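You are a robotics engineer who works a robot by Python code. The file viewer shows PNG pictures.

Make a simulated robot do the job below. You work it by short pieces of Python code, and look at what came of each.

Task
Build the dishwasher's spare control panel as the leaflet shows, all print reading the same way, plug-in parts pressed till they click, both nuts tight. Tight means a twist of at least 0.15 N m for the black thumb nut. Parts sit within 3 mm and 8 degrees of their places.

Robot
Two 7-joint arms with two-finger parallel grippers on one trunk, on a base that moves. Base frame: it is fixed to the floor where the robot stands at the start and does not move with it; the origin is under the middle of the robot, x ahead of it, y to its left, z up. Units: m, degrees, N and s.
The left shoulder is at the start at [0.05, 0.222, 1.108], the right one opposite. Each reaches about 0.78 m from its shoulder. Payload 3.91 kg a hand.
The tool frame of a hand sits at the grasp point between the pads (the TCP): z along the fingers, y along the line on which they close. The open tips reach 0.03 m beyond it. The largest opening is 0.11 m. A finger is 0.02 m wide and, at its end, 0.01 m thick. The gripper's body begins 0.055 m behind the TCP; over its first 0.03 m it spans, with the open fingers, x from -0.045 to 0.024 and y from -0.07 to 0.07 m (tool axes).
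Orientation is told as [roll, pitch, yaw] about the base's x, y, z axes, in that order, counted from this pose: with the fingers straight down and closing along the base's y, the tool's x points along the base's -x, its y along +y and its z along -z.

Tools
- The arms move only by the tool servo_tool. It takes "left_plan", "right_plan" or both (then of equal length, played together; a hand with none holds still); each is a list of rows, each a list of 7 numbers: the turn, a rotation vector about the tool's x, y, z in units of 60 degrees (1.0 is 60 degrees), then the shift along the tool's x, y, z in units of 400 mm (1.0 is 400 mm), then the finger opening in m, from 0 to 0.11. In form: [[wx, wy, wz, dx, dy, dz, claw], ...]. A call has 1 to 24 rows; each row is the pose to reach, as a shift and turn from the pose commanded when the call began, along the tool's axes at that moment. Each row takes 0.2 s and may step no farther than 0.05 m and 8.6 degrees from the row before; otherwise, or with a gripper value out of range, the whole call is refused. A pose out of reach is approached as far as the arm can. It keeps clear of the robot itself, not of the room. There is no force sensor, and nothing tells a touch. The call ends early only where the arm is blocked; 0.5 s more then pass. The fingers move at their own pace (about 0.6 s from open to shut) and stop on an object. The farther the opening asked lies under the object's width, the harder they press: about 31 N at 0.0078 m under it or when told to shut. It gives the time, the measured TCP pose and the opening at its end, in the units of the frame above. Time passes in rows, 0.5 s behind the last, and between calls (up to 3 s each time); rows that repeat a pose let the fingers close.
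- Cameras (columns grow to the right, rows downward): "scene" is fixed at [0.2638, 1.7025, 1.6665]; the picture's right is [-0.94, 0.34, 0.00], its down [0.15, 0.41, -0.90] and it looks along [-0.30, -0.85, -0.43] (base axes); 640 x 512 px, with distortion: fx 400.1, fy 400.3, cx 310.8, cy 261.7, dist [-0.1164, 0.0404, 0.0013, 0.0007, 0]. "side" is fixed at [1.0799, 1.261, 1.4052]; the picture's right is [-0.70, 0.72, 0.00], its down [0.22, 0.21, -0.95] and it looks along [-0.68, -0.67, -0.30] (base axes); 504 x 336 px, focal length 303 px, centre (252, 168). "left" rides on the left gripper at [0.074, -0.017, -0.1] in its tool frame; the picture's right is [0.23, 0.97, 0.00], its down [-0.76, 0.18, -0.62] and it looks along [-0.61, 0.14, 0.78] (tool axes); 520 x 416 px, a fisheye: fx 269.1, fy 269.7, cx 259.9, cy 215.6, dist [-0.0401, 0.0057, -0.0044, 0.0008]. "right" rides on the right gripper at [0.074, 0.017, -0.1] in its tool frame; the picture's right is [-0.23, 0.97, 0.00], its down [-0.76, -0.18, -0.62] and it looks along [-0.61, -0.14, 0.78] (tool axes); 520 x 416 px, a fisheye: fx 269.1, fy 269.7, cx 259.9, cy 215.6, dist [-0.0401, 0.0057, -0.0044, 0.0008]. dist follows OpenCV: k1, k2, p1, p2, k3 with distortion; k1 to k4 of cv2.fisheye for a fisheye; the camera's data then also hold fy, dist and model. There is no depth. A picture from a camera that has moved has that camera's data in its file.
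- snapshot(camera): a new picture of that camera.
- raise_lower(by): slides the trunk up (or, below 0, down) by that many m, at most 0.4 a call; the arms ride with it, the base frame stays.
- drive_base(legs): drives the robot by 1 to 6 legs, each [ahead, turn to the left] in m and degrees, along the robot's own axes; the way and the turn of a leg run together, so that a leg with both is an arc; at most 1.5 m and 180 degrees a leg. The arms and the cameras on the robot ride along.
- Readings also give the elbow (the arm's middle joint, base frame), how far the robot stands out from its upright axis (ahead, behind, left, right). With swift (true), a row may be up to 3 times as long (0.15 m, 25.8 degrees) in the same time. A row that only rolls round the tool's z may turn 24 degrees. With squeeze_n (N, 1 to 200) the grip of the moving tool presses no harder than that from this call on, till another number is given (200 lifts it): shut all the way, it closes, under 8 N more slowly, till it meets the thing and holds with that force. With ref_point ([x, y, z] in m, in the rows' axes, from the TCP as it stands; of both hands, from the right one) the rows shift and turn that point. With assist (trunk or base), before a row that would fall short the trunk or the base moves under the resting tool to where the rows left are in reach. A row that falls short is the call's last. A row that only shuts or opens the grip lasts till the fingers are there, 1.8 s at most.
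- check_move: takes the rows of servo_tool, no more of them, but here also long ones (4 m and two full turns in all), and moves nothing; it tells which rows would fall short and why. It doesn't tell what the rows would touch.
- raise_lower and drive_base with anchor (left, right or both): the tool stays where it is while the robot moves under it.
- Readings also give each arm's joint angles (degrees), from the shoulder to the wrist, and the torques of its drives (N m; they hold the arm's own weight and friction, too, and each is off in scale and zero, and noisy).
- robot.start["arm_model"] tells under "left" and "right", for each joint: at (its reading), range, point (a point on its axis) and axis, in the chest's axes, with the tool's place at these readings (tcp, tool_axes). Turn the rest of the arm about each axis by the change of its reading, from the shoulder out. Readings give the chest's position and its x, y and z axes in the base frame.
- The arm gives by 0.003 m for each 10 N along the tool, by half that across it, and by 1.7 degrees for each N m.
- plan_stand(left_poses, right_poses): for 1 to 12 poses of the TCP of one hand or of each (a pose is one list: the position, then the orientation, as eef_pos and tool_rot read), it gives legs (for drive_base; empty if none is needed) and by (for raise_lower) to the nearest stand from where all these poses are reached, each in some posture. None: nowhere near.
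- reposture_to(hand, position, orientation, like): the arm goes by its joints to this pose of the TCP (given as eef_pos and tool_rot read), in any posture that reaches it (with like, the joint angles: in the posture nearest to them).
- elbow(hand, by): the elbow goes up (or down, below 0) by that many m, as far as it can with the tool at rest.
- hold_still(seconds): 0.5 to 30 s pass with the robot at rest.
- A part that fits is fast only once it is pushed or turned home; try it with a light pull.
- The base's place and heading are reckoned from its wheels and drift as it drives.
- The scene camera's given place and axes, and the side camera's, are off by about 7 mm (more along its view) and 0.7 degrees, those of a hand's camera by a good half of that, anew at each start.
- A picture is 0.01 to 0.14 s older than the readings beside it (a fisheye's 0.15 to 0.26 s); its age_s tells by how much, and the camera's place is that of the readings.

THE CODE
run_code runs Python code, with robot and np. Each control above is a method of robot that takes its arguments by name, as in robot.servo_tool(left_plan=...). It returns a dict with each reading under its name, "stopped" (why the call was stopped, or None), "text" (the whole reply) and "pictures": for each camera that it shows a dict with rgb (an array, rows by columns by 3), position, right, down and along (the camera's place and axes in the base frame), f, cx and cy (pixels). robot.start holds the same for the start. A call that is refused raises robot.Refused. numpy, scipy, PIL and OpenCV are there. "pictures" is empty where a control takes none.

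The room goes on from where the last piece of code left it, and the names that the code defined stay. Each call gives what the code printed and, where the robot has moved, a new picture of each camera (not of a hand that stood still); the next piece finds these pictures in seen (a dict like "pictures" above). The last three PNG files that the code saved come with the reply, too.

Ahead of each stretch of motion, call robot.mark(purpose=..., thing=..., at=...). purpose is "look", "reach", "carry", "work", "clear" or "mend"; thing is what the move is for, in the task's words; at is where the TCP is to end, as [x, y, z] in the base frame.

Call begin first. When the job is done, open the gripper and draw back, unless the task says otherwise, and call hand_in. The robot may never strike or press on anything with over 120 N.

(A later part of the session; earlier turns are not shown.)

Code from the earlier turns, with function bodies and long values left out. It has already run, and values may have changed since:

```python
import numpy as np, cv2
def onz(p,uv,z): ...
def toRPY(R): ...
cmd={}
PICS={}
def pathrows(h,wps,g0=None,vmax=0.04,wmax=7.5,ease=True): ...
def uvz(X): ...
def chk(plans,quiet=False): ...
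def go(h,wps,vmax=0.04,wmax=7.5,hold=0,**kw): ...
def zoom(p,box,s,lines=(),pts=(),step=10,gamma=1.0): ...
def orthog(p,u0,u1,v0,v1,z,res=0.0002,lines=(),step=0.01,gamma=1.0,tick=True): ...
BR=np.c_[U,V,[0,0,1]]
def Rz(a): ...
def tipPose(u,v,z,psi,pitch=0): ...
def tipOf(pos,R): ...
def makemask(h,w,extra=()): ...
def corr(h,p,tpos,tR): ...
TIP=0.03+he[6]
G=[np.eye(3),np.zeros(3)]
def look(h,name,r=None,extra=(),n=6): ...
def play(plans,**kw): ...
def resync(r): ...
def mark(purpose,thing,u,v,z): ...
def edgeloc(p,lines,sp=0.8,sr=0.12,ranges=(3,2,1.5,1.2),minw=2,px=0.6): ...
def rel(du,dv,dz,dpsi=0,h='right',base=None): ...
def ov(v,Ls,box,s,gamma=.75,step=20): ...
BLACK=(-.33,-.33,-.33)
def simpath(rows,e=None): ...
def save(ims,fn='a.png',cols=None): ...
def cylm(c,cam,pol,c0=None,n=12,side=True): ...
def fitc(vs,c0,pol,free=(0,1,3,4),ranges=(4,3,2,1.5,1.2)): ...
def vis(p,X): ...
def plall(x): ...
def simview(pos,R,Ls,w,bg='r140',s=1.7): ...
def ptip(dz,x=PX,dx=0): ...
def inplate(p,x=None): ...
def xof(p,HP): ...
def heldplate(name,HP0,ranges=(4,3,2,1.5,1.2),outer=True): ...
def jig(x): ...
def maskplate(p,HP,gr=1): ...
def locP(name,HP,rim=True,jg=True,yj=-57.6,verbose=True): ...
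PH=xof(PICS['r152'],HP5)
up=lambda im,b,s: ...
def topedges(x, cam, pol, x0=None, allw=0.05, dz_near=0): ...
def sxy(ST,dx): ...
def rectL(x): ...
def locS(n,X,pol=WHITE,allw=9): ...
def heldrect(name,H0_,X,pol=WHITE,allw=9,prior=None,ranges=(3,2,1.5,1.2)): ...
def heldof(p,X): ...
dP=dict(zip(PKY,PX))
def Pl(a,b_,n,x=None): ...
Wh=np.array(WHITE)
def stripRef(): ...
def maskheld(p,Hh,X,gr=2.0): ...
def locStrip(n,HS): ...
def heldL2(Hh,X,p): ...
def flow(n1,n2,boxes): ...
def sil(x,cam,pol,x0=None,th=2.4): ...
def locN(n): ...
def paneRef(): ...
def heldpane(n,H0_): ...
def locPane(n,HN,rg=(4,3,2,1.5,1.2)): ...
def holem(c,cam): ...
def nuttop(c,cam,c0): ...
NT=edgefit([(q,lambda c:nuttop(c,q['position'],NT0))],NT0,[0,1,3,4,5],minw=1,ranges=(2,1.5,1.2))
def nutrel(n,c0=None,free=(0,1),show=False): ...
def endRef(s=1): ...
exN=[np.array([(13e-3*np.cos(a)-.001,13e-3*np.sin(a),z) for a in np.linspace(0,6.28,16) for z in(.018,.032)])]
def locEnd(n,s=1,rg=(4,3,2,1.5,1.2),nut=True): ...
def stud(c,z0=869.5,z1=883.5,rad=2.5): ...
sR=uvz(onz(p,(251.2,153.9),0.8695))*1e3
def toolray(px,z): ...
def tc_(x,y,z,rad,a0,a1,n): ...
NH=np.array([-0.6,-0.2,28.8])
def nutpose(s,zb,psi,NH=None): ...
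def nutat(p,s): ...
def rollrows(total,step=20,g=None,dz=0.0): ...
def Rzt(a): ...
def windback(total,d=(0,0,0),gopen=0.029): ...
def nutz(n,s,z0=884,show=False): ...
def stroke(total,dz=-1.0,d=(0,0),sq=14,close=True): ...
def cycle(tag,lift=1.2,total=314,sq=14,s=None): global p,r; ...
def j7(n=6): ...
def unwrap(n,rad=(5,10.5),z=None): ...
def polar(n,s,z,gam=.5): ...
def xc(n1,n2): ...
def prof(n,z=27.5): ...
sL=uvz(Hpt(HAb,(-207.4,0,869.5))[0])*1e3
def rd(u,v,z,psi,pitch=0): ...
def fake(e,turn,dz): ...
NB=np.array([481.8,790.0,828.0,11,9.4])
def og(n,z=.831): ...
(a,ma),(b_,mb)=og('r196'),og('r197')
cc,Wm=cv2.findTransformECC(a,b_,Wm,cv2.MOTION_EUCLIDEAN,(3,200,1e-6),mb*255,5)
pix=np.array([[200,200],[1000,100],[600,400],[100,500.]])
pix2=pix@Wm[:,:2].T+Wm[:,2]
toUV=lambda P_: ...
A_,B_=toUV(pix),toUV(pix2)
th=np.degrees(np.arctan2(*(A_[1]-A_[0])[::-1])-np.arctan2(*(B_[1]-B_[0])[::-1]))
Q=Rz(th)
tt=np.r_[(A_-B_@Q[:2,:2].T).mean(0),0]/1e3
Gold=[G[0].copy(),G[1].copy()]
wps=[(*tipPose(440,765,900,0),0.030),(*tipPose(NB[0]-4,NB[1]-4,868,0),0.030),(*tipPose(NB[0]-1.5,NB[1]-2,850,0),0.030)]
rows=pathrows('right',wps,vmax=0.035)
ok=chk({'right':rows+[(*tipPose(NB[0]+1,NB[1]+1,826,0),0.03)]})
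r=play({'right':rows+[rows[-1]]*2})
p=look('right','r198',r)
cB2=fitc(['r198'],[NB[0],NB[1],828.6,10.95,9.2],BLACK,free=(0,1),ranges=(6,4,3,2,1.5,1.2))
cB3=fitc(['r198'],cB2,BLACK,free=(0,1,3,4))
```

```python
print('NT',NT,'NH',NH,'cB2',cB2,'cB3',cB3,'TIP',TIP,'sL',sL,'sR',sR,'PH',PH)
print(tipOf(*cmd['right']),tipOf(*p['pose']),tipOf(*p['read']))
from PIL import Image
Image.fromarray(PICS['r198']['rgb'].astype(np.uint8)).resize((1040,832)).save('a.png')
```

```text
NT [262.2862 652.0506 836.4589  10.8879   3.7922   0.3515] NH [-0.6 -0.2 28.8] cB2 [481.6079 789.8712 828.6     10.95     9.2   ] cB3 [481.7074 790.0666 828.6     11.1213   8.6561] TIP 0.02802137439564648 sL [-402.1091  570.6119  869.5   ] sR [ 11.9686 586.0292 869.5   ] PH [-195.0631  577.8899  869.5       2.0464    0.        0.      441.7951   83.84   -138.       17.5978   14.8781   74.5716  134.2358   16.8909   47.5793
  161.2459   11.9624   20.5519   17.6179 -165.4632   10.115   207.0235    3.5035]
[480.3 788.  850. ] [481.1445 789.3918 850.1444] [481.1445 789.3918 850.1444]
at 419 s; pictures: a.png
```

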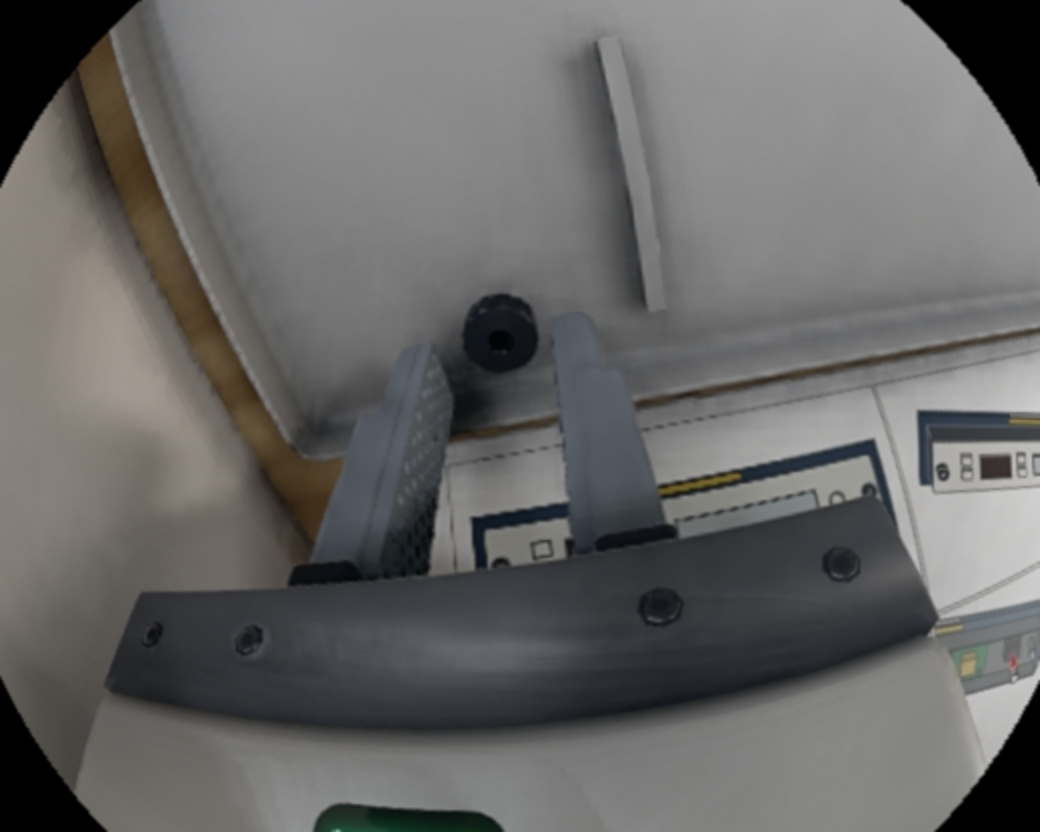

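```python
save([orthog('r198',0.44,0.53,0.76,0.84,0.8255,res=0.00012,gamma=.7),orthog('r198',0.44,0.53,0.76,0.84,0.842,res=0.00012,gamma=.7)])
tp,tR=tipPose(481.65,789.95,829,0)
c=corr('right',p,tp,tR); print(tipOf(*c),toRPY(c[1])+[0,0,20], toRPY(cmd['right'][1])+[0,0,20])
```

```text
[480.8055 788.5581 828.8558] [ 0.093  -0.1255  0.0678] [0. 0. 0.]
at 419 s; pictures: a.png
```

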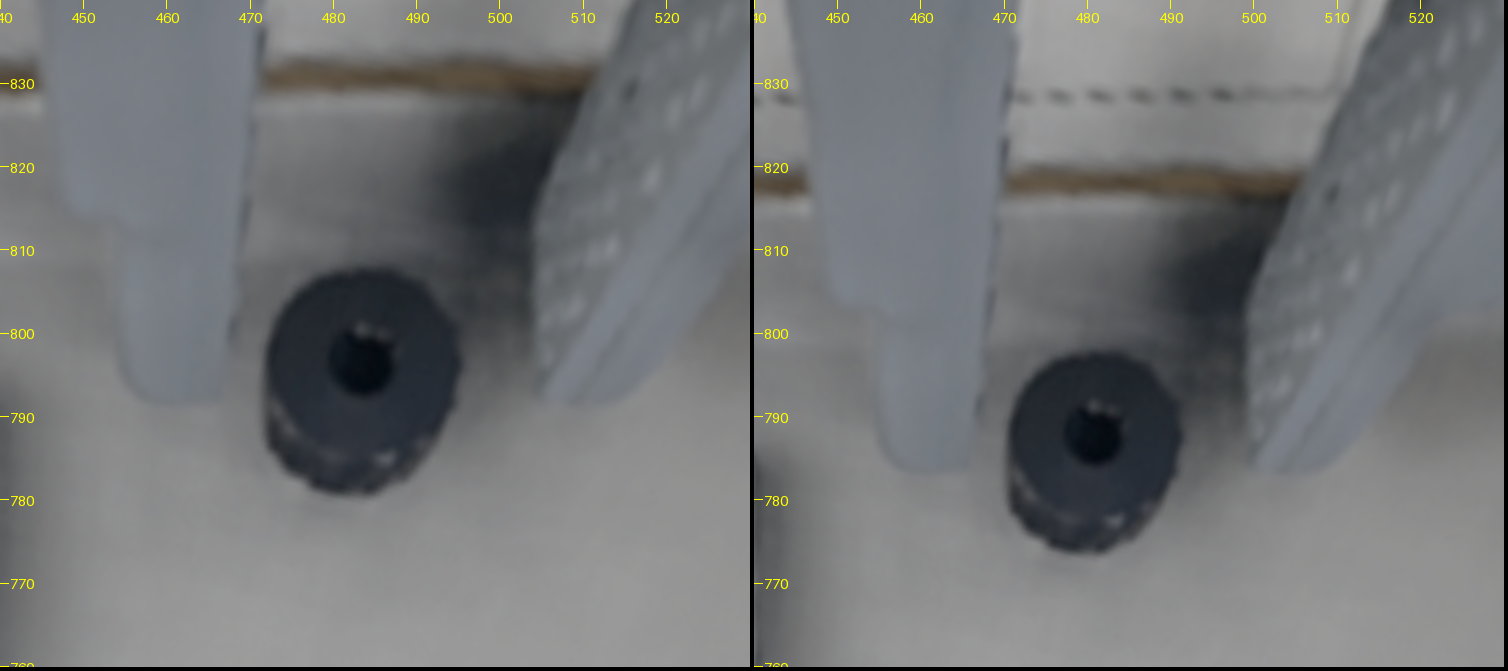

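```python
mark('reach','black thumb nut',481.65,789.95,829)
r=go('right',[(*c,0.029)],vmax=0.012,hold=2)
p=look('right','r199',r)
c0=NT.copy(); c0[:3]=[481.65,789.95,837.3]
cn,t=nutrel('r199',c0)
print(cn)
save([ov('r199',nuttop(cn,p['position'],cn),(200,130,310,240),8)])
```

```text
right t 420.5 err uvz [-1.2 -0.6 -0.5] w 0.0299 q [106.0, 107.5, -114.7, 27.6, 96.2, -81.5, -27.5] tq [-2.19, -4.76, 2.67, -1.1, -0.07, 0.0, 0.01]
r199 read tip [480.   787.93 828.37] [-0.1   0.18 -0.07] cmd tip [480.81 788.56 828.86] w 0.0299
fit [480.49 789.34 837.3   10.89   3.79   0.35] n 9 / 28 rms 0.08
  nut top centre in tool [-1.39 -0.5  19.09]
[480.4905 789.3417 837.3     10.8879   3.7922   0.3515]
at 421 s; pictures: scene, right, side, a.png
```

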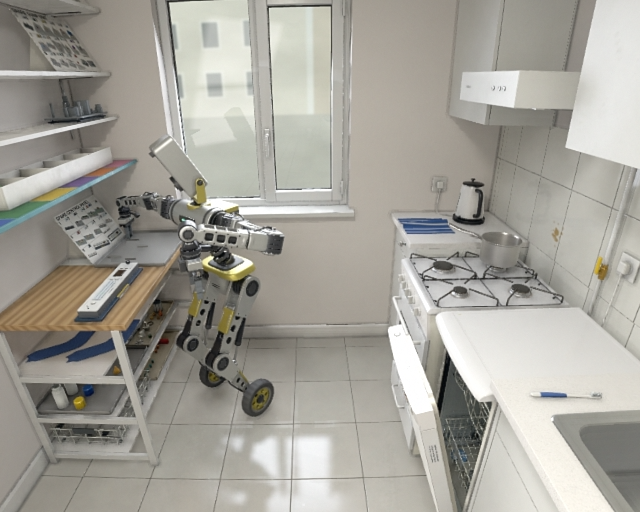

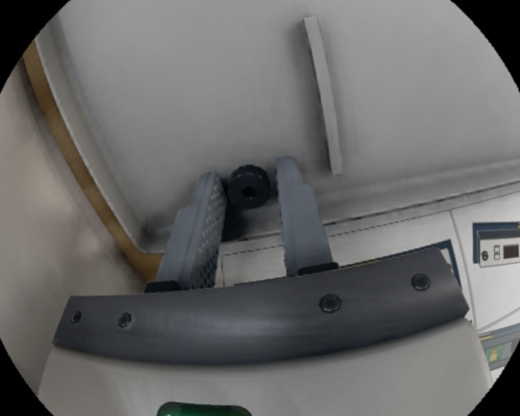

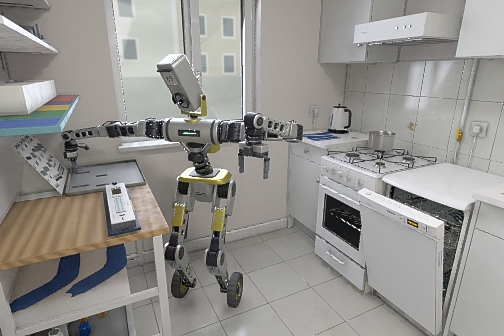

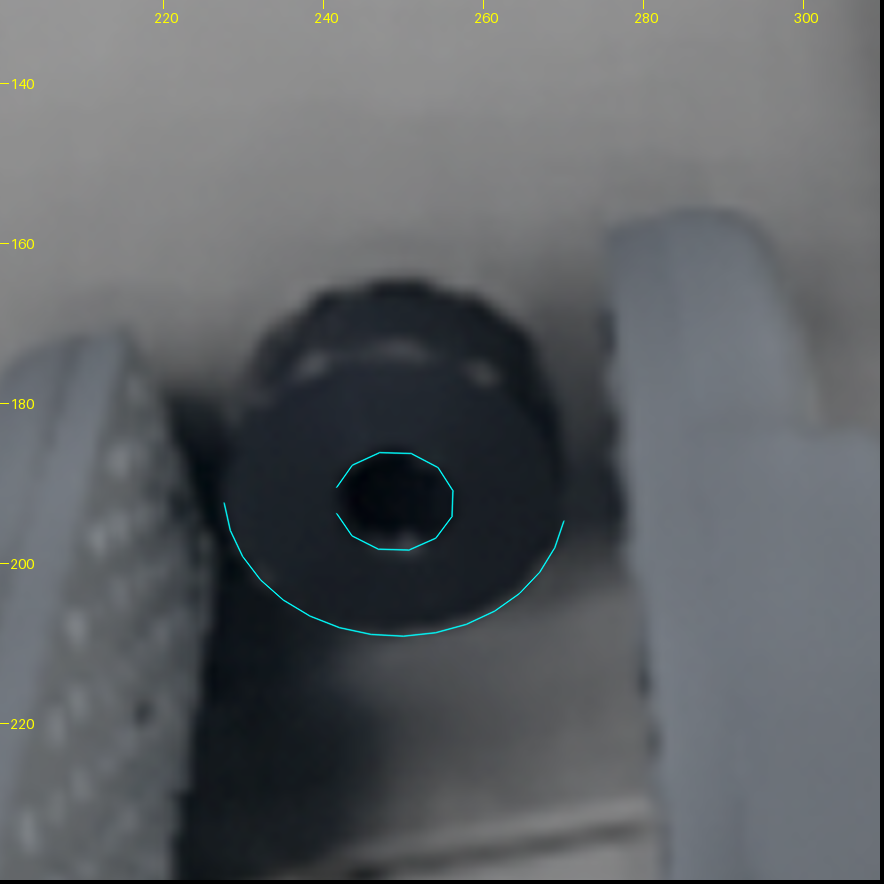

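```python
pos,R=rel(0.4,0.8,0.2)
rows=[(pos,R,0.029),(pos,R,0.0),(pos,R,0.0)]
r=play({'right':rows},squeeze_n=200)
p=look('right','r200',r)
cn,t=nutrel('r200',cn)
save([ov('r200',nuttop(cn,p['position'],cn),(200,130,310,240),8),zoom('r200',(200,130,310,240),8,gamma=.5)])
```

```text
right t 421.4 err uvz [-1.  -1.2  0.8] w 0.0203 q [105.8, 107.4, -114.5, 27.6, 96.1, -81.6, -27.5] tq [-1.32, -4.9, 2.16, -1.22, -0.03, 0.04, 0.01]
r200 read tip [479.97 788.7  830.07] [-0.08  0.15 -0.05] cmd tip [481.21 789.36 829.06] w 0.0203
fit [480.88 790.43 837.3   10.89   3.79   0.35] n 7 / 28 rms 0.04
  nut top centre in tool [-1.71 -0.92 20.79]
at 421 s; pictures: scene, right, side, a.png
```

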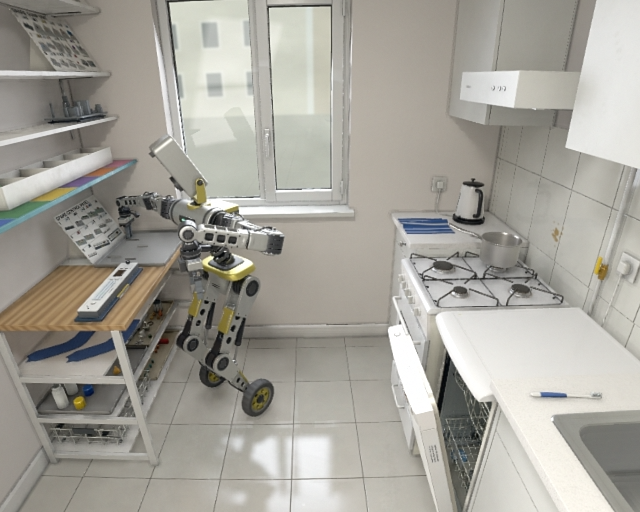

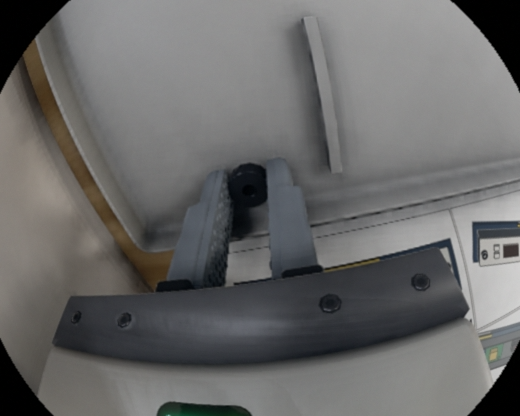

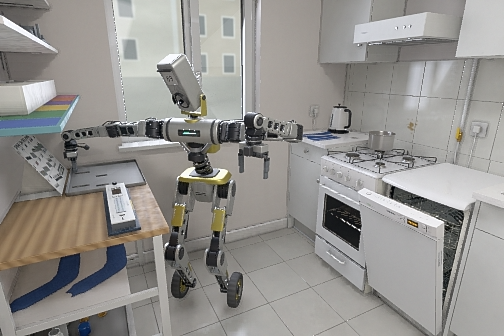

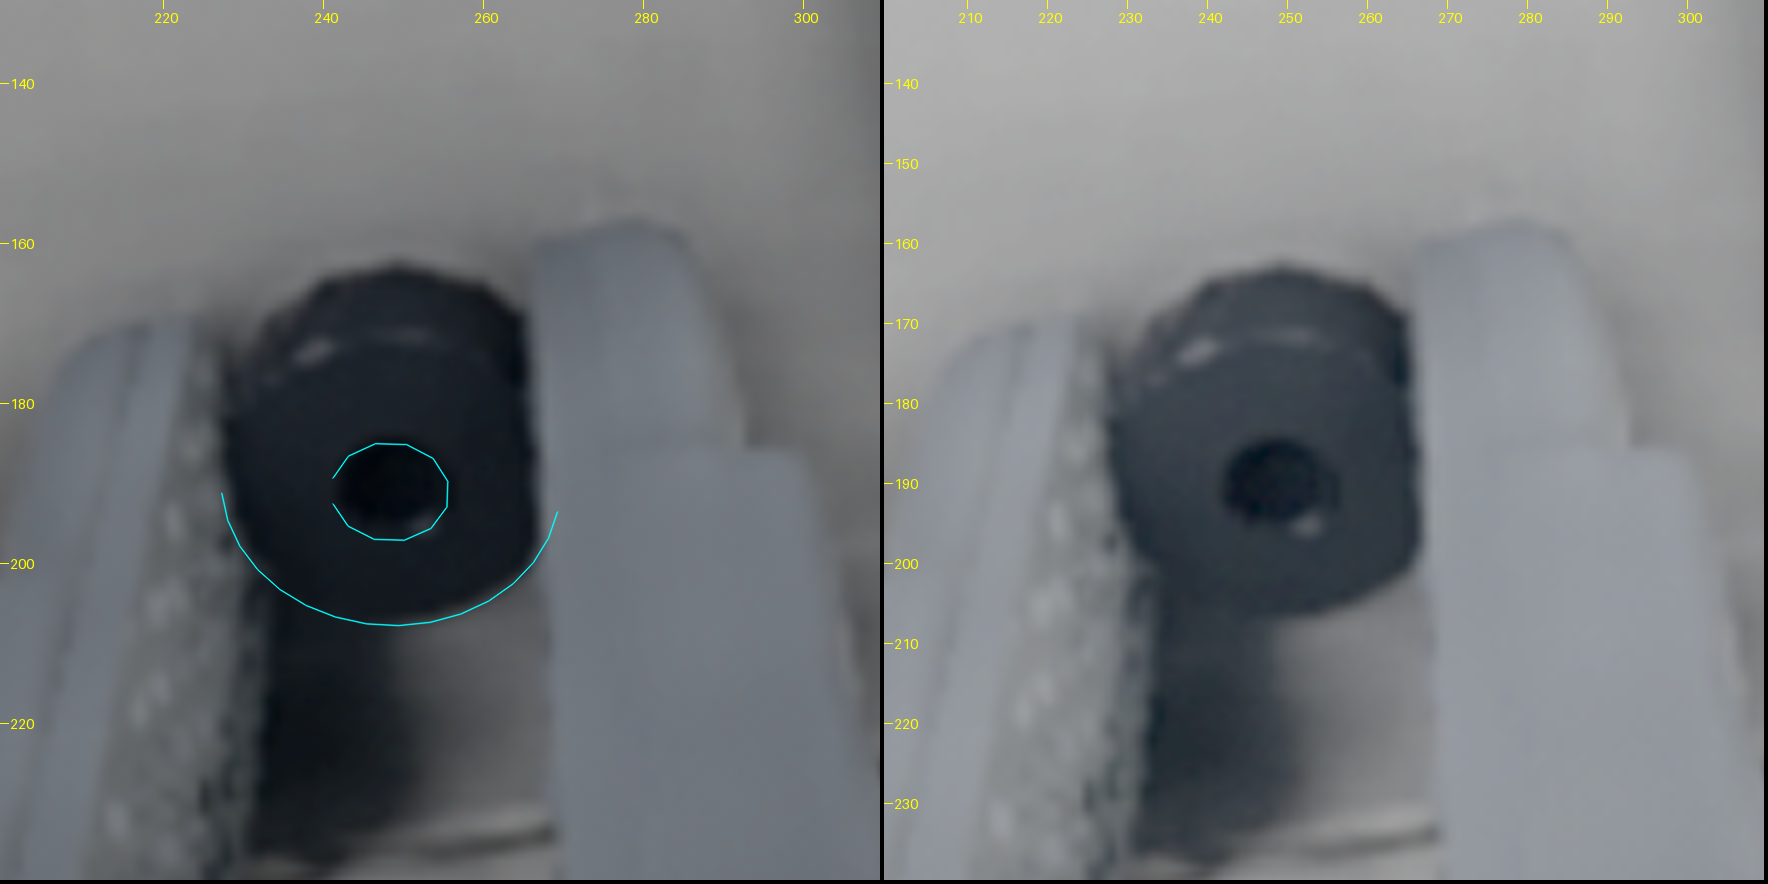

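```python
def mkwps(L,g=0.0): return [(*tipPose(*a),g) for a in L]
L=[(481,788,852,0),(470,770,890,2),(420,725,925,20),(250,690,935,75),(60,680,935,135),(-150,650,930,195),(-330,595,920,240),(-402.1,570.6,911,252)]
rows=pathrows('right',mkwps(L),vmax=0.044,wmax=7.8)
print(len(rows),chk({'right':rows}))
for (q,err,el,wr),rw in zip(simpath(rows),rows):
    print(tipOf(*rw[:2]).round(0),q.round(0),np.round(err,4),el.round(0),wr.round(0))
print([k for k in PICS if k.startswith('r18') or k.startswith('r19') or k.startswith('r17')])
for k in PICS:
    if k[0]=='r' and k[1:].isdigit() and 178<=int(k[1:])<=200: print(k,PICS[k]['w'],tipOf(*PICS[k]['pose']).round(1),(toRPY(PICS[k]['pose'][1])+[0,0,20]).round(1))
```

```text
CHECK: right hand would fall short: row 18, 19, 20, 21, 22, 23, 24 (row 18: joint 3, 7 at its end (1 is at the shoulder); short by 0.008 m and 87.0 degrees; another posture of the arm reaches the last pose; with assist the robot looks for a place from which the rows are in reach)
35 False
[481. 788. 851.] [  99.  108. -105.   30.   94.  -84.  -26.] 0.0051 [ 337.  539. 1096.] [ 481.  788. 1069.]
[470. 770. 889.] [ 91. 117. -92.  47.  90. -89. -20.] 0.0069 [ 361.  503. 1111.] [ 470.  770. 1107.]
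[449. 751. 905.] [ 89. 123. -88.  61.  90. -91. -20.] 0.0036 [ 376.  472. 1117.] [ 449.  751. 1123.]
[427. 732. 920.] [ 88. 128. -85.  72.  90. -93. -22.] 0.0022 [ 385.  447. 1121.] [ 427.  732. 1138.]
[404. 722. 926.] [ 88. 131. -84.  80.  91. -94. -24.] 0.0012 [ 388.  434. 1122.] [ 404.  722. 1144.]
[380. 717. 927.] [ 88. 132. -84.  86.  91. -95. -27.] 0.0008 [ 390.  429. 1122.] [ 380.  717. 1145.]
[356. 712. 929.] [ 88. 132. -84.  91.  91. -95. -30.] 0.0007 [ 390.  426. 1122.] [ 356.  712. 1147.]
[332. 707. 930.] [ 88. 133. -83.  97.  92. -95. -33.] 0.0006 [ 391.  425. 1122.] [ 332.  707. 1148.]
[309. 702. 932.] [ 88. 132. -83. 101.  92. -95. -36.] 0.0005 [ 390.  427. 1121.] [ 309.  702. 1150.]
[285. 697. 933.] [ 89. 132. -83. 105.  93. -96. -38.] 0.0004 [ 390.  430. 1121.] [ 285.  697. 1151.]
[261. 692. 934.] [ 89. 131. -82. 109.  93. -96. -41.] 0.0003 [ 388.  435. 1121.] [ 261.  692. 1152.]
[236. 689. 935.] [ 89. 129. -82. 112.  93. -96. -44.] 0.0002 [ 386.  444. 1120.] [ 236.  689. 1153.]
[212. 688. 935.] [ 89. 126. -82. 115.  94. -96. -47.] 0.0002 [ 382.  457. 1120.] [ 212.  688. 1153.]
[187. 687. 935.] [ 89. 123. -82. 117.  94. -96. -50.] 0.0002 [ 376.  471. 1120.] [ 187.  687. 1153.]
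[163. 685. 935.] [ 89. 120. -81. 118.  94. -96. -52.] 0.0003 [ 369.  487. 1120.] [ 163.  685. 1153.]
[138. 684. 935.] [ 89. 117. -81. 120.  94. -96. -55.] 0.0003 [ 361.  503. 1119.] [ 138.  684. 1153.]
[114. 683. 935.] [ 89. 113. -81. 120.  94. -96. -58.] 0.0004 [ 350.  521. 1119.] [ 114.  683. 1153.]
[ 89. 682. 935.] [ 89. 108. -81. 121.  94. -97. -62.] 0.0004 [ 338.  539. 1119.] [  89.  681. 1153.]
[ 65. 680. 935.] [ 89. 104. -81. 121.  94. -97. -65.] 0.0005 [ 323.  557. 1118.] [  65.  680. 1153.]
[ 38. 677. 934.] [ 89.  99. -81. 120.  94. -97. -68.] 0.0005 [ 306.  575. 1118.] [  38.  677. 1152.]
[ 11. 673. 934.] [ 89.  94. -81. 120.  94. -97. -71.] 0.0006 [ 286.  592. 1117.] [  11.  673. 1152.]
[-16. 669. 933.] [ 89.  89. -81. 119.  94. -97. -75.] 0.0007 [ 264.  608. 1117.] [ -16.  669. 1151.]
[-43. 665. 933.] [ 89.  84. -81. 117.  93. -97. -79.] 0.0008 [ 240.  622. 1116.] [ -43.  665. 1151.]
[-70. 661. 932.] [ 89.  78. -81. 115.  93. -97. -84.] 0.0009 [ 215.  634. 1115.] [ -70.  661. 1150.]
[-97. 658. 931.] [ 89.  73. -81. 112.  92. -97. -89.] 0.001 [ 189.  644. 1114.] [ -97.  657. 1149.]
[-125.  654.  931.] [ 89.  67. -82. 109.  92. -97. -94.] 0.0011 [ 162.  651. 1114.] [-125.  654. 1149.]
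[-152.  649.  930.] [  89.   62.  -82.  106.   91.  -97. -100.] 0.0012 [ 135.  655. 1113.] [-152.  649. 1148.]
[-183.  640.  928.] [  89.   56.  -82.  102.   91.  -97. -106.] 0.0012 [ 103.  657. 1113.] [-183.  640. 1146.]
[-214.  630.  926.] [  89.   50.  -83.   98.   90.  -96. -112.] 0.0014 [  72.  656. 1112.] [-214.  630. 1144.]
[-245.  621.  925.] [  89.   44.  -83.   93.   90.  -96. -119.] 0.0016 [  41.  652. 1112.] [-245.  621. 1143.]
[-276.  612.  923.] [  89.   38.  -84.   87.   89.  -96. -126.] 0.0019 [  10.  643. 1113.] [-276.  612. 1141.]
[-307.  602.  921.] [  89.   32.  -84.   80.   88.  -95. -134.] 0.0022 [ -21.  632. 1113.] [-307.  602. 1139.]
[-340.  591.  919.] [  90.   25.  -85.   72.   88.  -95. -143.] 0.0029 [ -54.  615. 1114.] [-340.  592. 1137.]
[-382.  578.  914.] [  90.   15.  -85.   59.   87.  -94. -153.] 0.0047 [ -93.  586. 1114.] [-381.  578. 1132.]
[-402.  571.  911.] [  90.   10.  -86.   52.   87.  -93. -159.] 0.0033 [-114.  567. 1114.] [-402.  571. 1129.]
['r17_0', 'r17_1', 'r18', 'r19', 'r170', 'r171', 'r172', 'r173', 'r174', 'r175', 'r176', 'r177', 'r178', 'r179', 'r180', 'r181', 'r182', 'r183', 'r184', 'r185', 'r186', 'r187', 'r188', 'r189', 'r190', 'r191', 'r192', 'r193', 'r194', 'r195', 'r196', 'r197', 'r198', 'r199']
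r178 0.0207 [ 12.5 586.6 882.1] [   0.3   -0.2 -108.3]
r179 0.0207 [ 12.9 586.4 877.1] [   0.2   -0.3 -108.3]
r180 0.0207 [ 13.  586.1 875.4] [   0.2   -0.3 -108.2]
r181 0.021 [ 11.7 585.1 873.7] [  0.    0.4 131.6]
r182 0.021 [ 14.3 585.4 873.6] [ -0.2  -0.7 -72.7]
r183 0.029 [ 12.3 585.5 874.8] [   0.2   -0.4 -114.2]
r184 0.0208 [ 13.3 584.5 872.9] [ -0.5  -0.5 -68.5]
r185 0.0214 [ 13.4 584.6 873.4] [ -0.2  -0.8 -68.6]
r186 0.0213 [ 13.2 584.6 873.6] [ -0.4  -0.7 -68. ]
r187 0.021 [ 12.6 584.7 873.4] [ -0.1  -0.4 -80.2]
r188 0.0204 [ 12.4 585.1 873.4] [ -0.   -0.4 -84.9]
r189 0.0284 [ 12.6 583.9 873.4] [-0.3  0.3 63. ]
r190 0.0207 [ 13.  586.  873.9] [-0.3  0.5 43.4]
r191 0.0207 [ 13.  586.2 873.6] [-0.4  0.2 22.7]
r192 0.0204 [ 13.2 586.  873.8] [-0.5 -0.1 18.9]
r193 0.0203 [ 12.9 586.8 873.4] [-0.5 -0.  15.5]
r194 0.0208 [ 13.7 586.8 874.2] [-0.8 -0.1 11. ]
r195 0.0207 [ 13.5 586.9 873.3] [-0.9 -0.1  7.5]
r196 0.0299 [270.1 680.7 930.7] [-0.   0.3 -0.2]
r197 0.0299 [275.4 678.7 930. ] [-0.2  0.  -0.3]
r198 0.0299 [481.1 789.4 850.1] [-0.1  0.1 -0.1]
r199 0.0299 [480.  787.9 828.4] [-0.1  0.2 -0.1]
r200 0.0203 [480.  788.7 830.1] [-0.1  0.2 -0. ]
at 421 s; pictures: scene, side
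```

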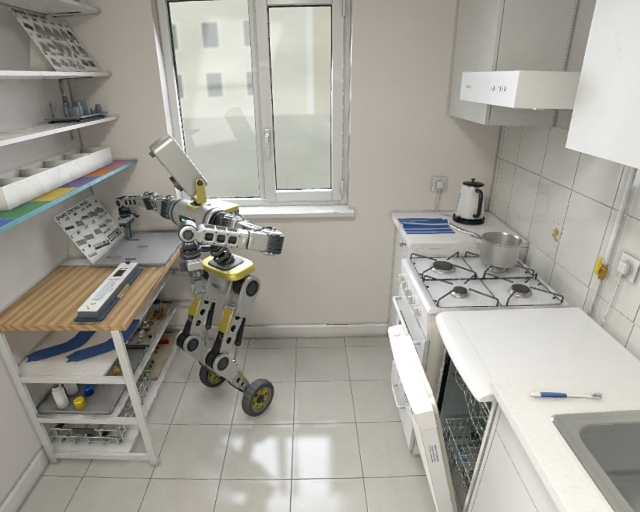

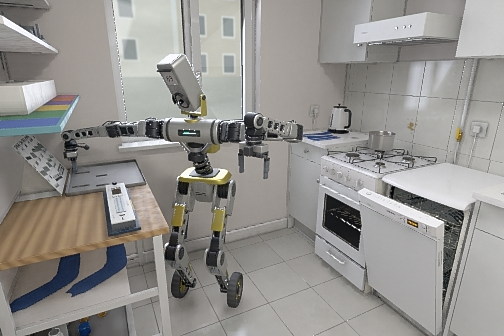

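```python
mark('carry','black thumb nut',-402.1,570.6,876)
assert chk({'right':rows[:22]})
r=play({'right':rows[:22]})
rest=rows[22:]+[rows[-1]]*2
assert chk({'right':rest})
r=play({'right':rest})
p=look('right','r201',r)
save([zoom('r201',(0,0,520,416),2,step=50)])
```

```text
right t 426.3 err uvz [-0.8  0.  -0.6] w 0.0203 q [82.9, 88.8, -74.6, 118.9, 93.6, -97.3, -74.7] tq [6.09, 1.29, 4.59, -0.56, -0.03, 0.1, -0.02]
right t 429.4 err uvz [ 2.8 -0.9  1.3] w 0.0203 q [88.9, 10.8, -83.8, 53.7, 85.6, -94.0, -157.5] tq [16.83, 0.26, 4.35, -0.18, 0.01, 0.03, 0.06]
r201 read tip [-399.17  569.63  912.25] [  -0.19    0.31 -108.14] cmd tip [-402.1  570.6  911. ] w 0.0203
at 429 s; pictures: scene, right, side, a.png
```

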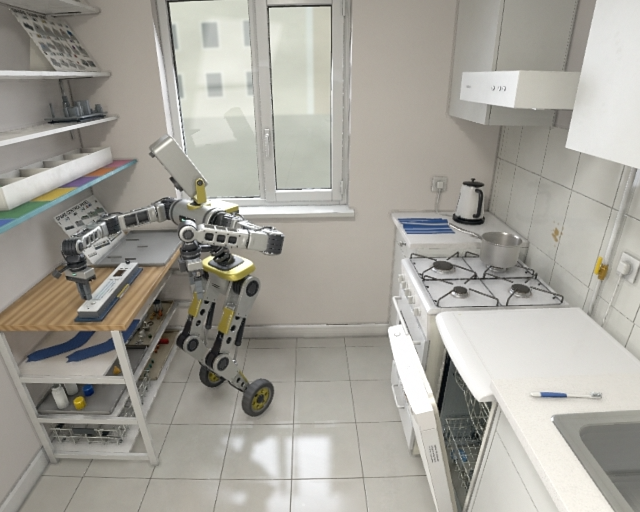

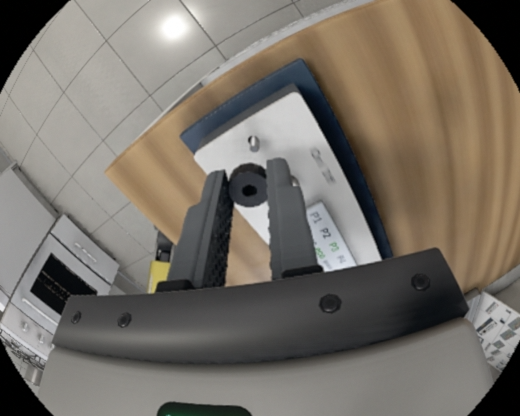

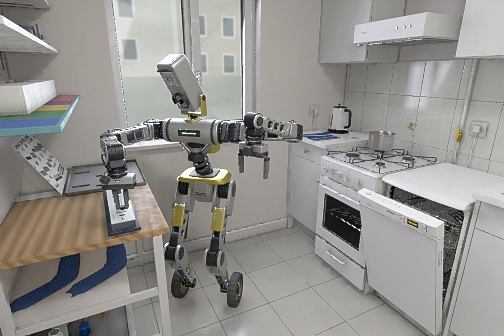

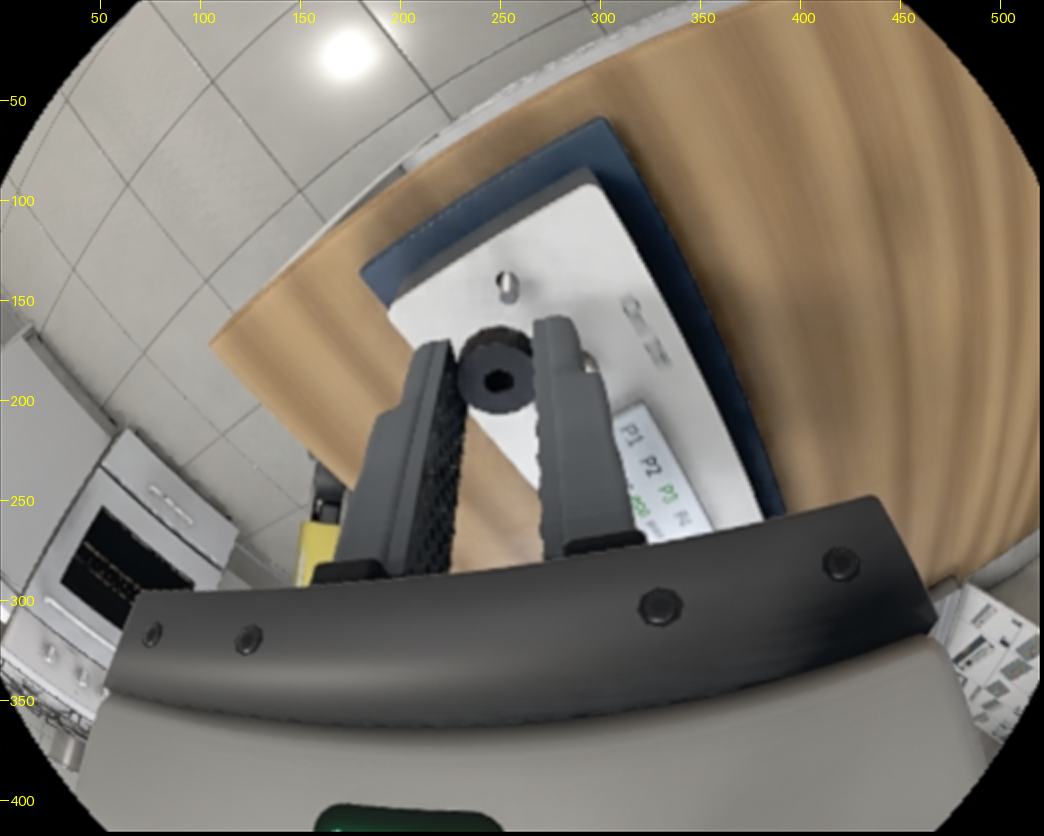

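```python
print(exN)
save([ov('r201',endRef(-1)+stud(sL),(170,50,400,280),6)])
for k in ['r173','r174','r175','r176','r177']:
    print(k,PICS[k]['w'],tipOf(*PICS[k]['pose']).round(1),(toRPY(PICS[k]['pose'][1])+[0,0,20]).round(1))
```

```text
[array([[ 0.012 ,  0.    ,  0.018 ],
       [ 0.012 ,  0.    ,  0.032 ],
       [ 0.0109,  0.0053,  0.018 ],
       [ 0.0109,  0.0053,  0.032 ],
       [ 0.0077,  0.0097,  0.018 ],
       [ 0.0077,  0.0097,  0.032 ],
       [ 0.003 ,  0.0124,  0.018 ],
       [ 0.003 ,  0.0124,  0.032 ],
       [-0.0023,  0.0129,  0.018 ],
       [-0.0023,  0.0129,  0.032 ],
       [-0.0075,  0.0113,  0.018 ],
       [-0.0075,  0.0113,  0.032 ],
       [-0.0115,  0.0077,  0.018 ],
       [-0.0115,  0.0077,  0.032 ],
       [-0.0137,  0.0027,  0.018 ],
       [-0.0137,  0.0027,  0.032 ],
       [-0.0137, -0.0027,  0.018 ],
       [-0.0137, -0.0027,  0.032 ],
       [-0.0115, -0.0076,  0.018 ],
       [-0.0115, -0.0076,  0.032 ],
       [-0.0075, -0.0112,  0.018 ],
       [-0.0075, -0.0112,  0.032 ],
       [-0.0024, -0.0129,  0.018 ],
       [-0.0024, -0.0129,  0.032 ],
       [ 0.003 , -0.0124,  0.018 ],
       [ 0.003 , -0.0124,  0.032 ],
       [ 0.0077, -0.0097,  0.018 ],
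       [ 0.0077, -0.0097,  0.032 ],
       [ 0.0109, -0.0053,  0.018 ],
       [ 0.0109, -0.0053,  0.032 ],
       [ 0.012 , -0.    ,  0.018 ],
       [ 0.012 , -0.    ,  0.032 ]])]
r173 0.029 [263.9 649.9 829.5] [  0.3   0.1 174.9]
r174 0.0207 [261.6 652.8 828.7] [  0.3   0.1 174.9]
r175 0.0207 [  9.1 588.3 910. ] [  -0.5    0.4 -107.7]
r176 0.0207 [ 11.2 585.1 887. ] [   0.2   -0.2 -108.3]
r177 0.0207 [ 11.3 586.7 887.2] [   0.3   -0.2 -108.3]
at 429 s; pictures: a.png
```

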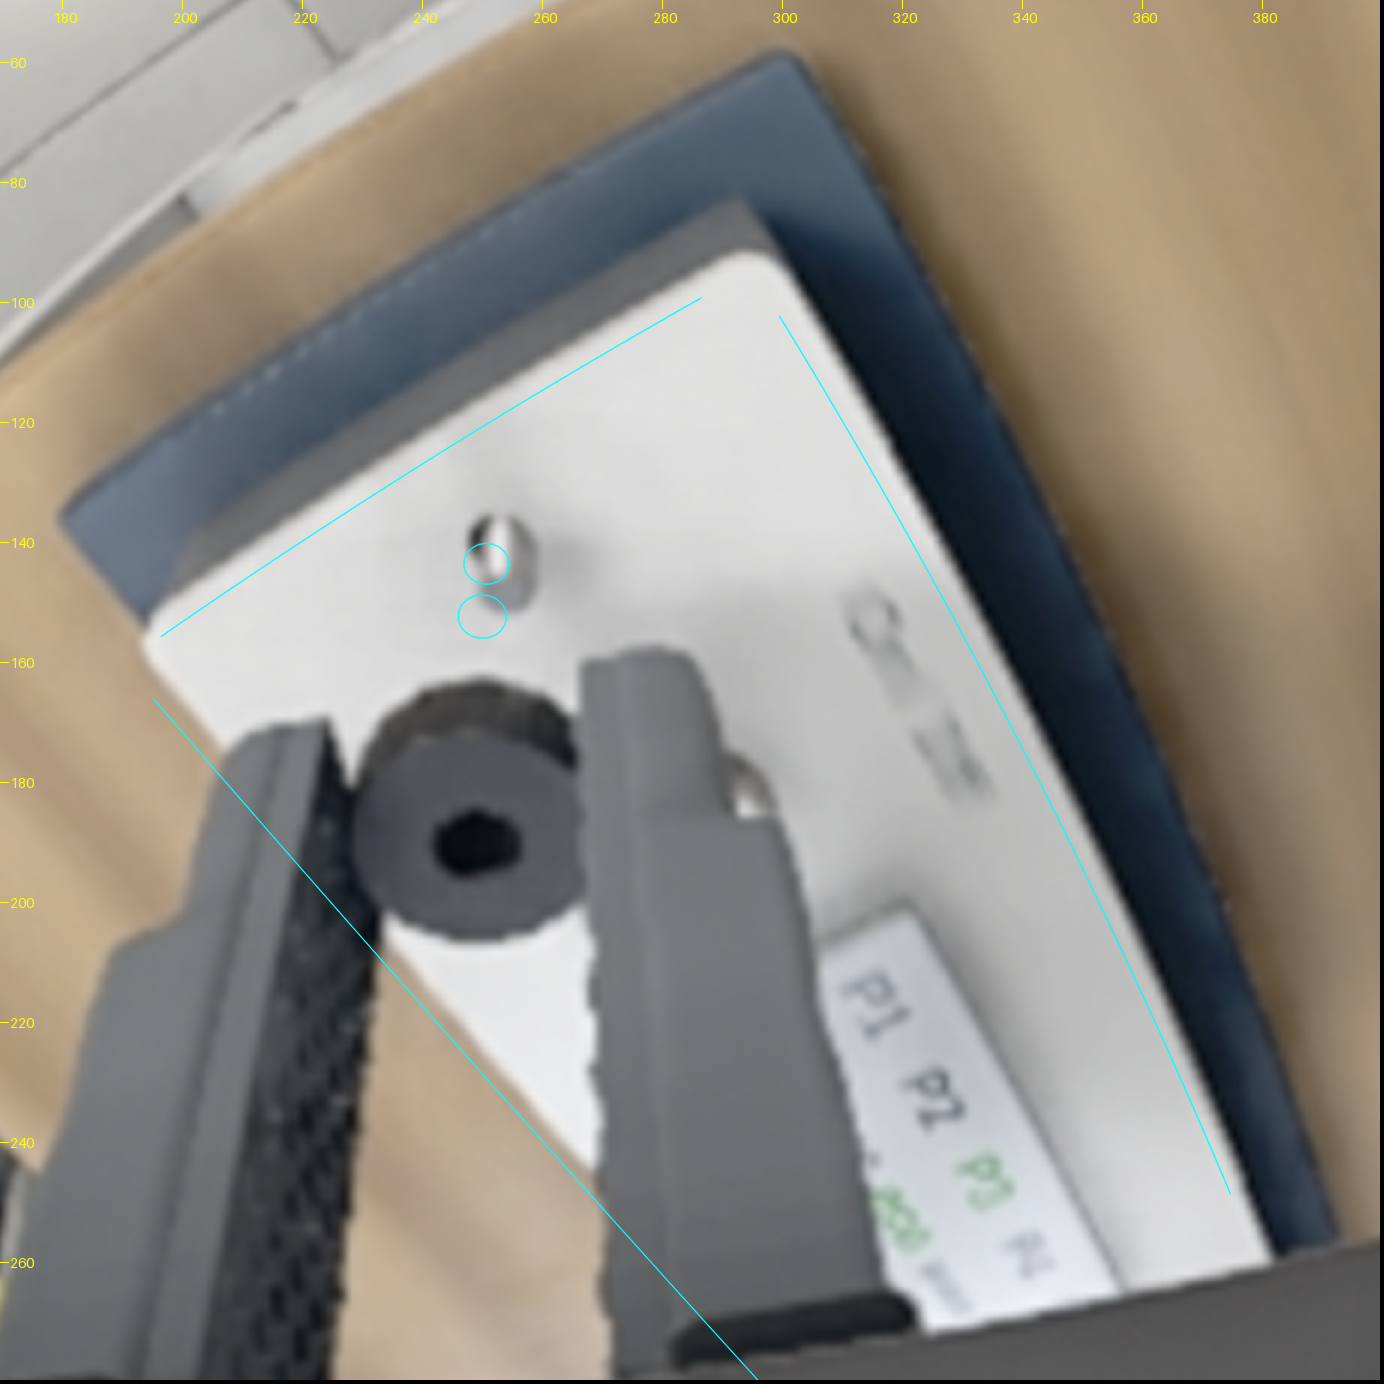

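```python
def endL(W2=None):
    W2=dP['W']/2; L2=dP['L']/2
    return [(Pl((-100,W2),(-214,W2),50),-Wh),(Pl((-214,-W2),(-100,-W2),60),-Wh),(Pl((-L2,W2-6),(-L2,-W2+6),30),-Wh)]
p=PICS['r201']; p['mask']=makemask('right',p['w'],exN)
edgeloc(p,endL(),sp=4,minw=3,ranges=(7,5,3,2,1.5,1.2))
save([ov('r201',endL()+stud(sL,z1=884.3),(170,50,400,280),4),ov('r201',stud(sL,z1=884.3),(235,125,275,165),22,gamma=1.3,step=5)])
print(dP)
```

```text
fit [-3.15 -1.48  0.44 -0.    0.01  0.14] n 101 / 140 rms 0.12
  tip [-396.7   567.17  912.7 ] [  -0.2     0.3  -107.99]
{'u': np.float64(339.0508800810318), 'v': np.float64(578.6594833532613), 'z': np.float64(834.1910028388879), 'psi': np.float64(0.25868064774241933), 'tilt': np.float64(6.621752846661461), 'pitch': np.float64(-0.03574884224501134), 'L': np.float64(441.7950904832355), 'W': np.float64(83.83998023073174), 'l0': np.float64(-138.0), 'l1': np.float64(17.597830938356967), 'ly': np.float64(14.878140668596727), 's0': np.float64(74.57155000873226), 's1': np.float64(134.23584819400608), 'sy': np.float64(16.89087141153095), 'q1': np.float64(47.57927111050641), 'q2': np.float64(161.24590603145901), 'qy': np.float64(11.962390203524848), 'qL': np.float64(20.55186318994507), 'qW': np.float64(17.61786423840314), 'rx': np.float64(-165.4631656328982), 'rr': np.float64(10.115010467519893), 'hx': np.float64(207.0235212400501), 'hr': np.float64(3.5034927865983283)}
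at 429 s; pictures: a.png
```

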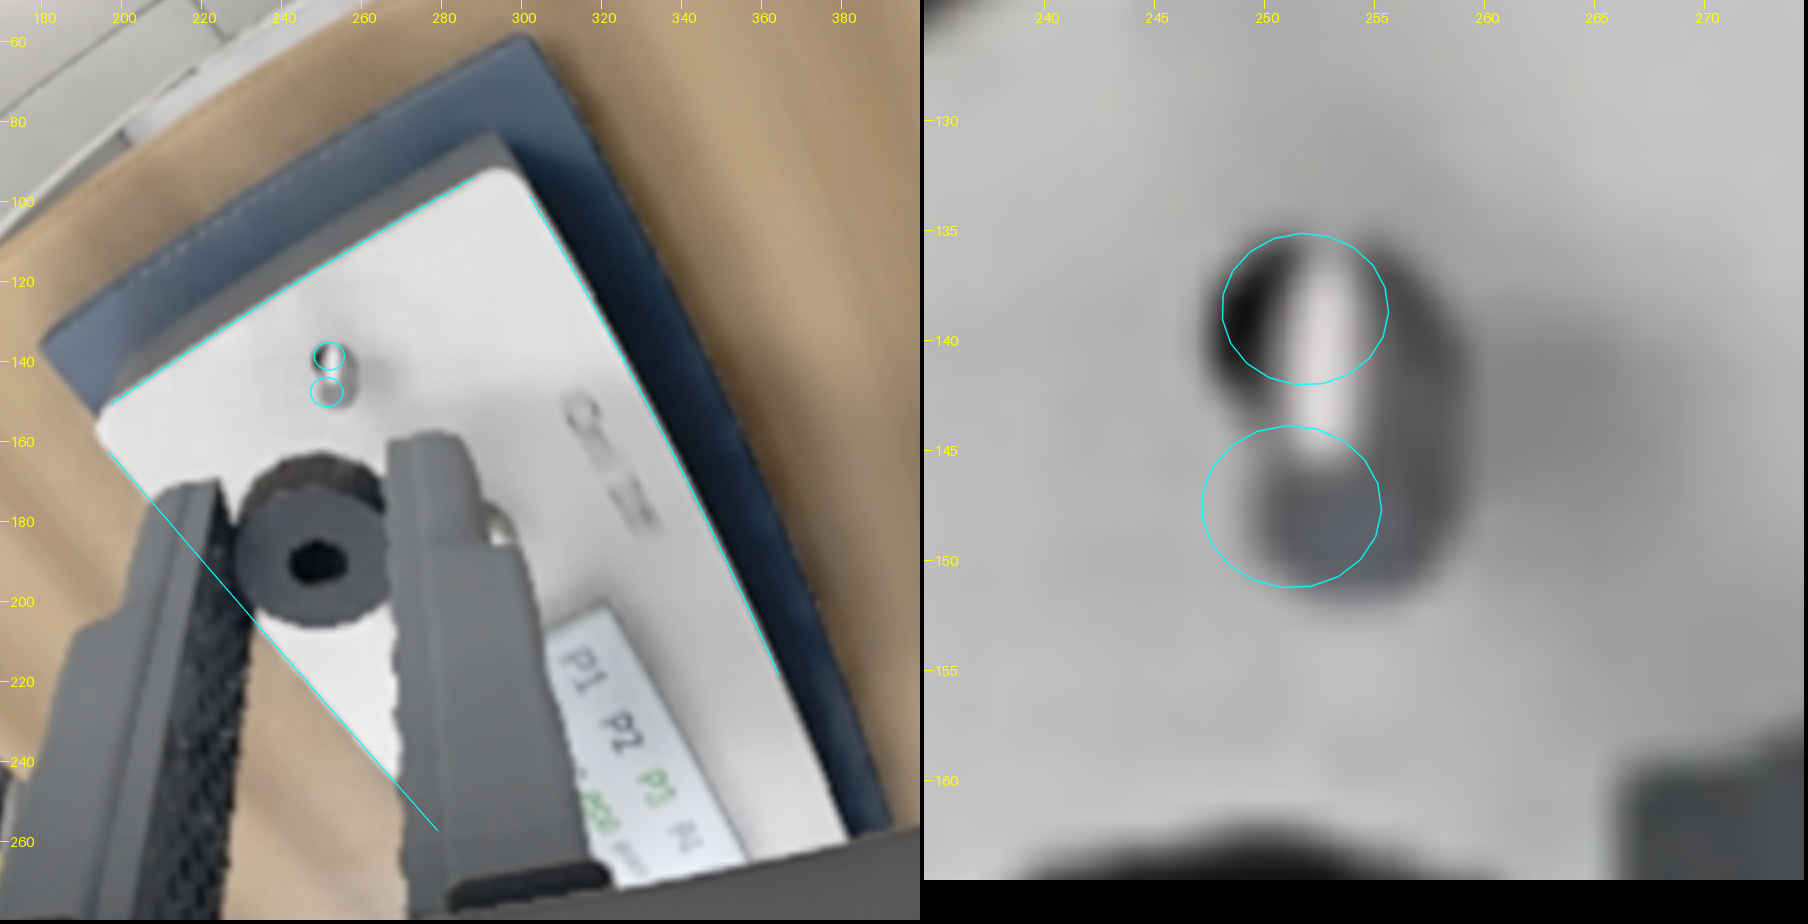

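```python
for px,z in(((254.1,147.9),.8843),((254.3,138.9),.8695)):
    print(uvz(onz(p,px,z))*1e3)
sLt=uvz(onz(p,(254.1,147.9),.8843))*1e3
save([ov('r201',stud(sLt,z1=884.3,rad=3),(235,125,275,165),20,gamma=1.3,step=5),ov('r175',stud(sR,z1=884.3,rad=3),(232,125,272,165),20,gamma=1.3,step=5),
      zoom('r201',(222,156,278,212),14,gamma=.6,step=5),zoom('r175',(222,156,278,212),14,gamma=.6,step=5)],cols=2)
print(flow('r175','r201',[(225,160,272,210),(265,150,300,200)]))
```

```text
[-401.0014  572.0037  884.3   ]
[-401.0663  571.8858  869.5   ]
[(0.24, -0.71, 0.91), (-5.15, 1.1, 0.6)]
at 429 s; pictures: a.png
```

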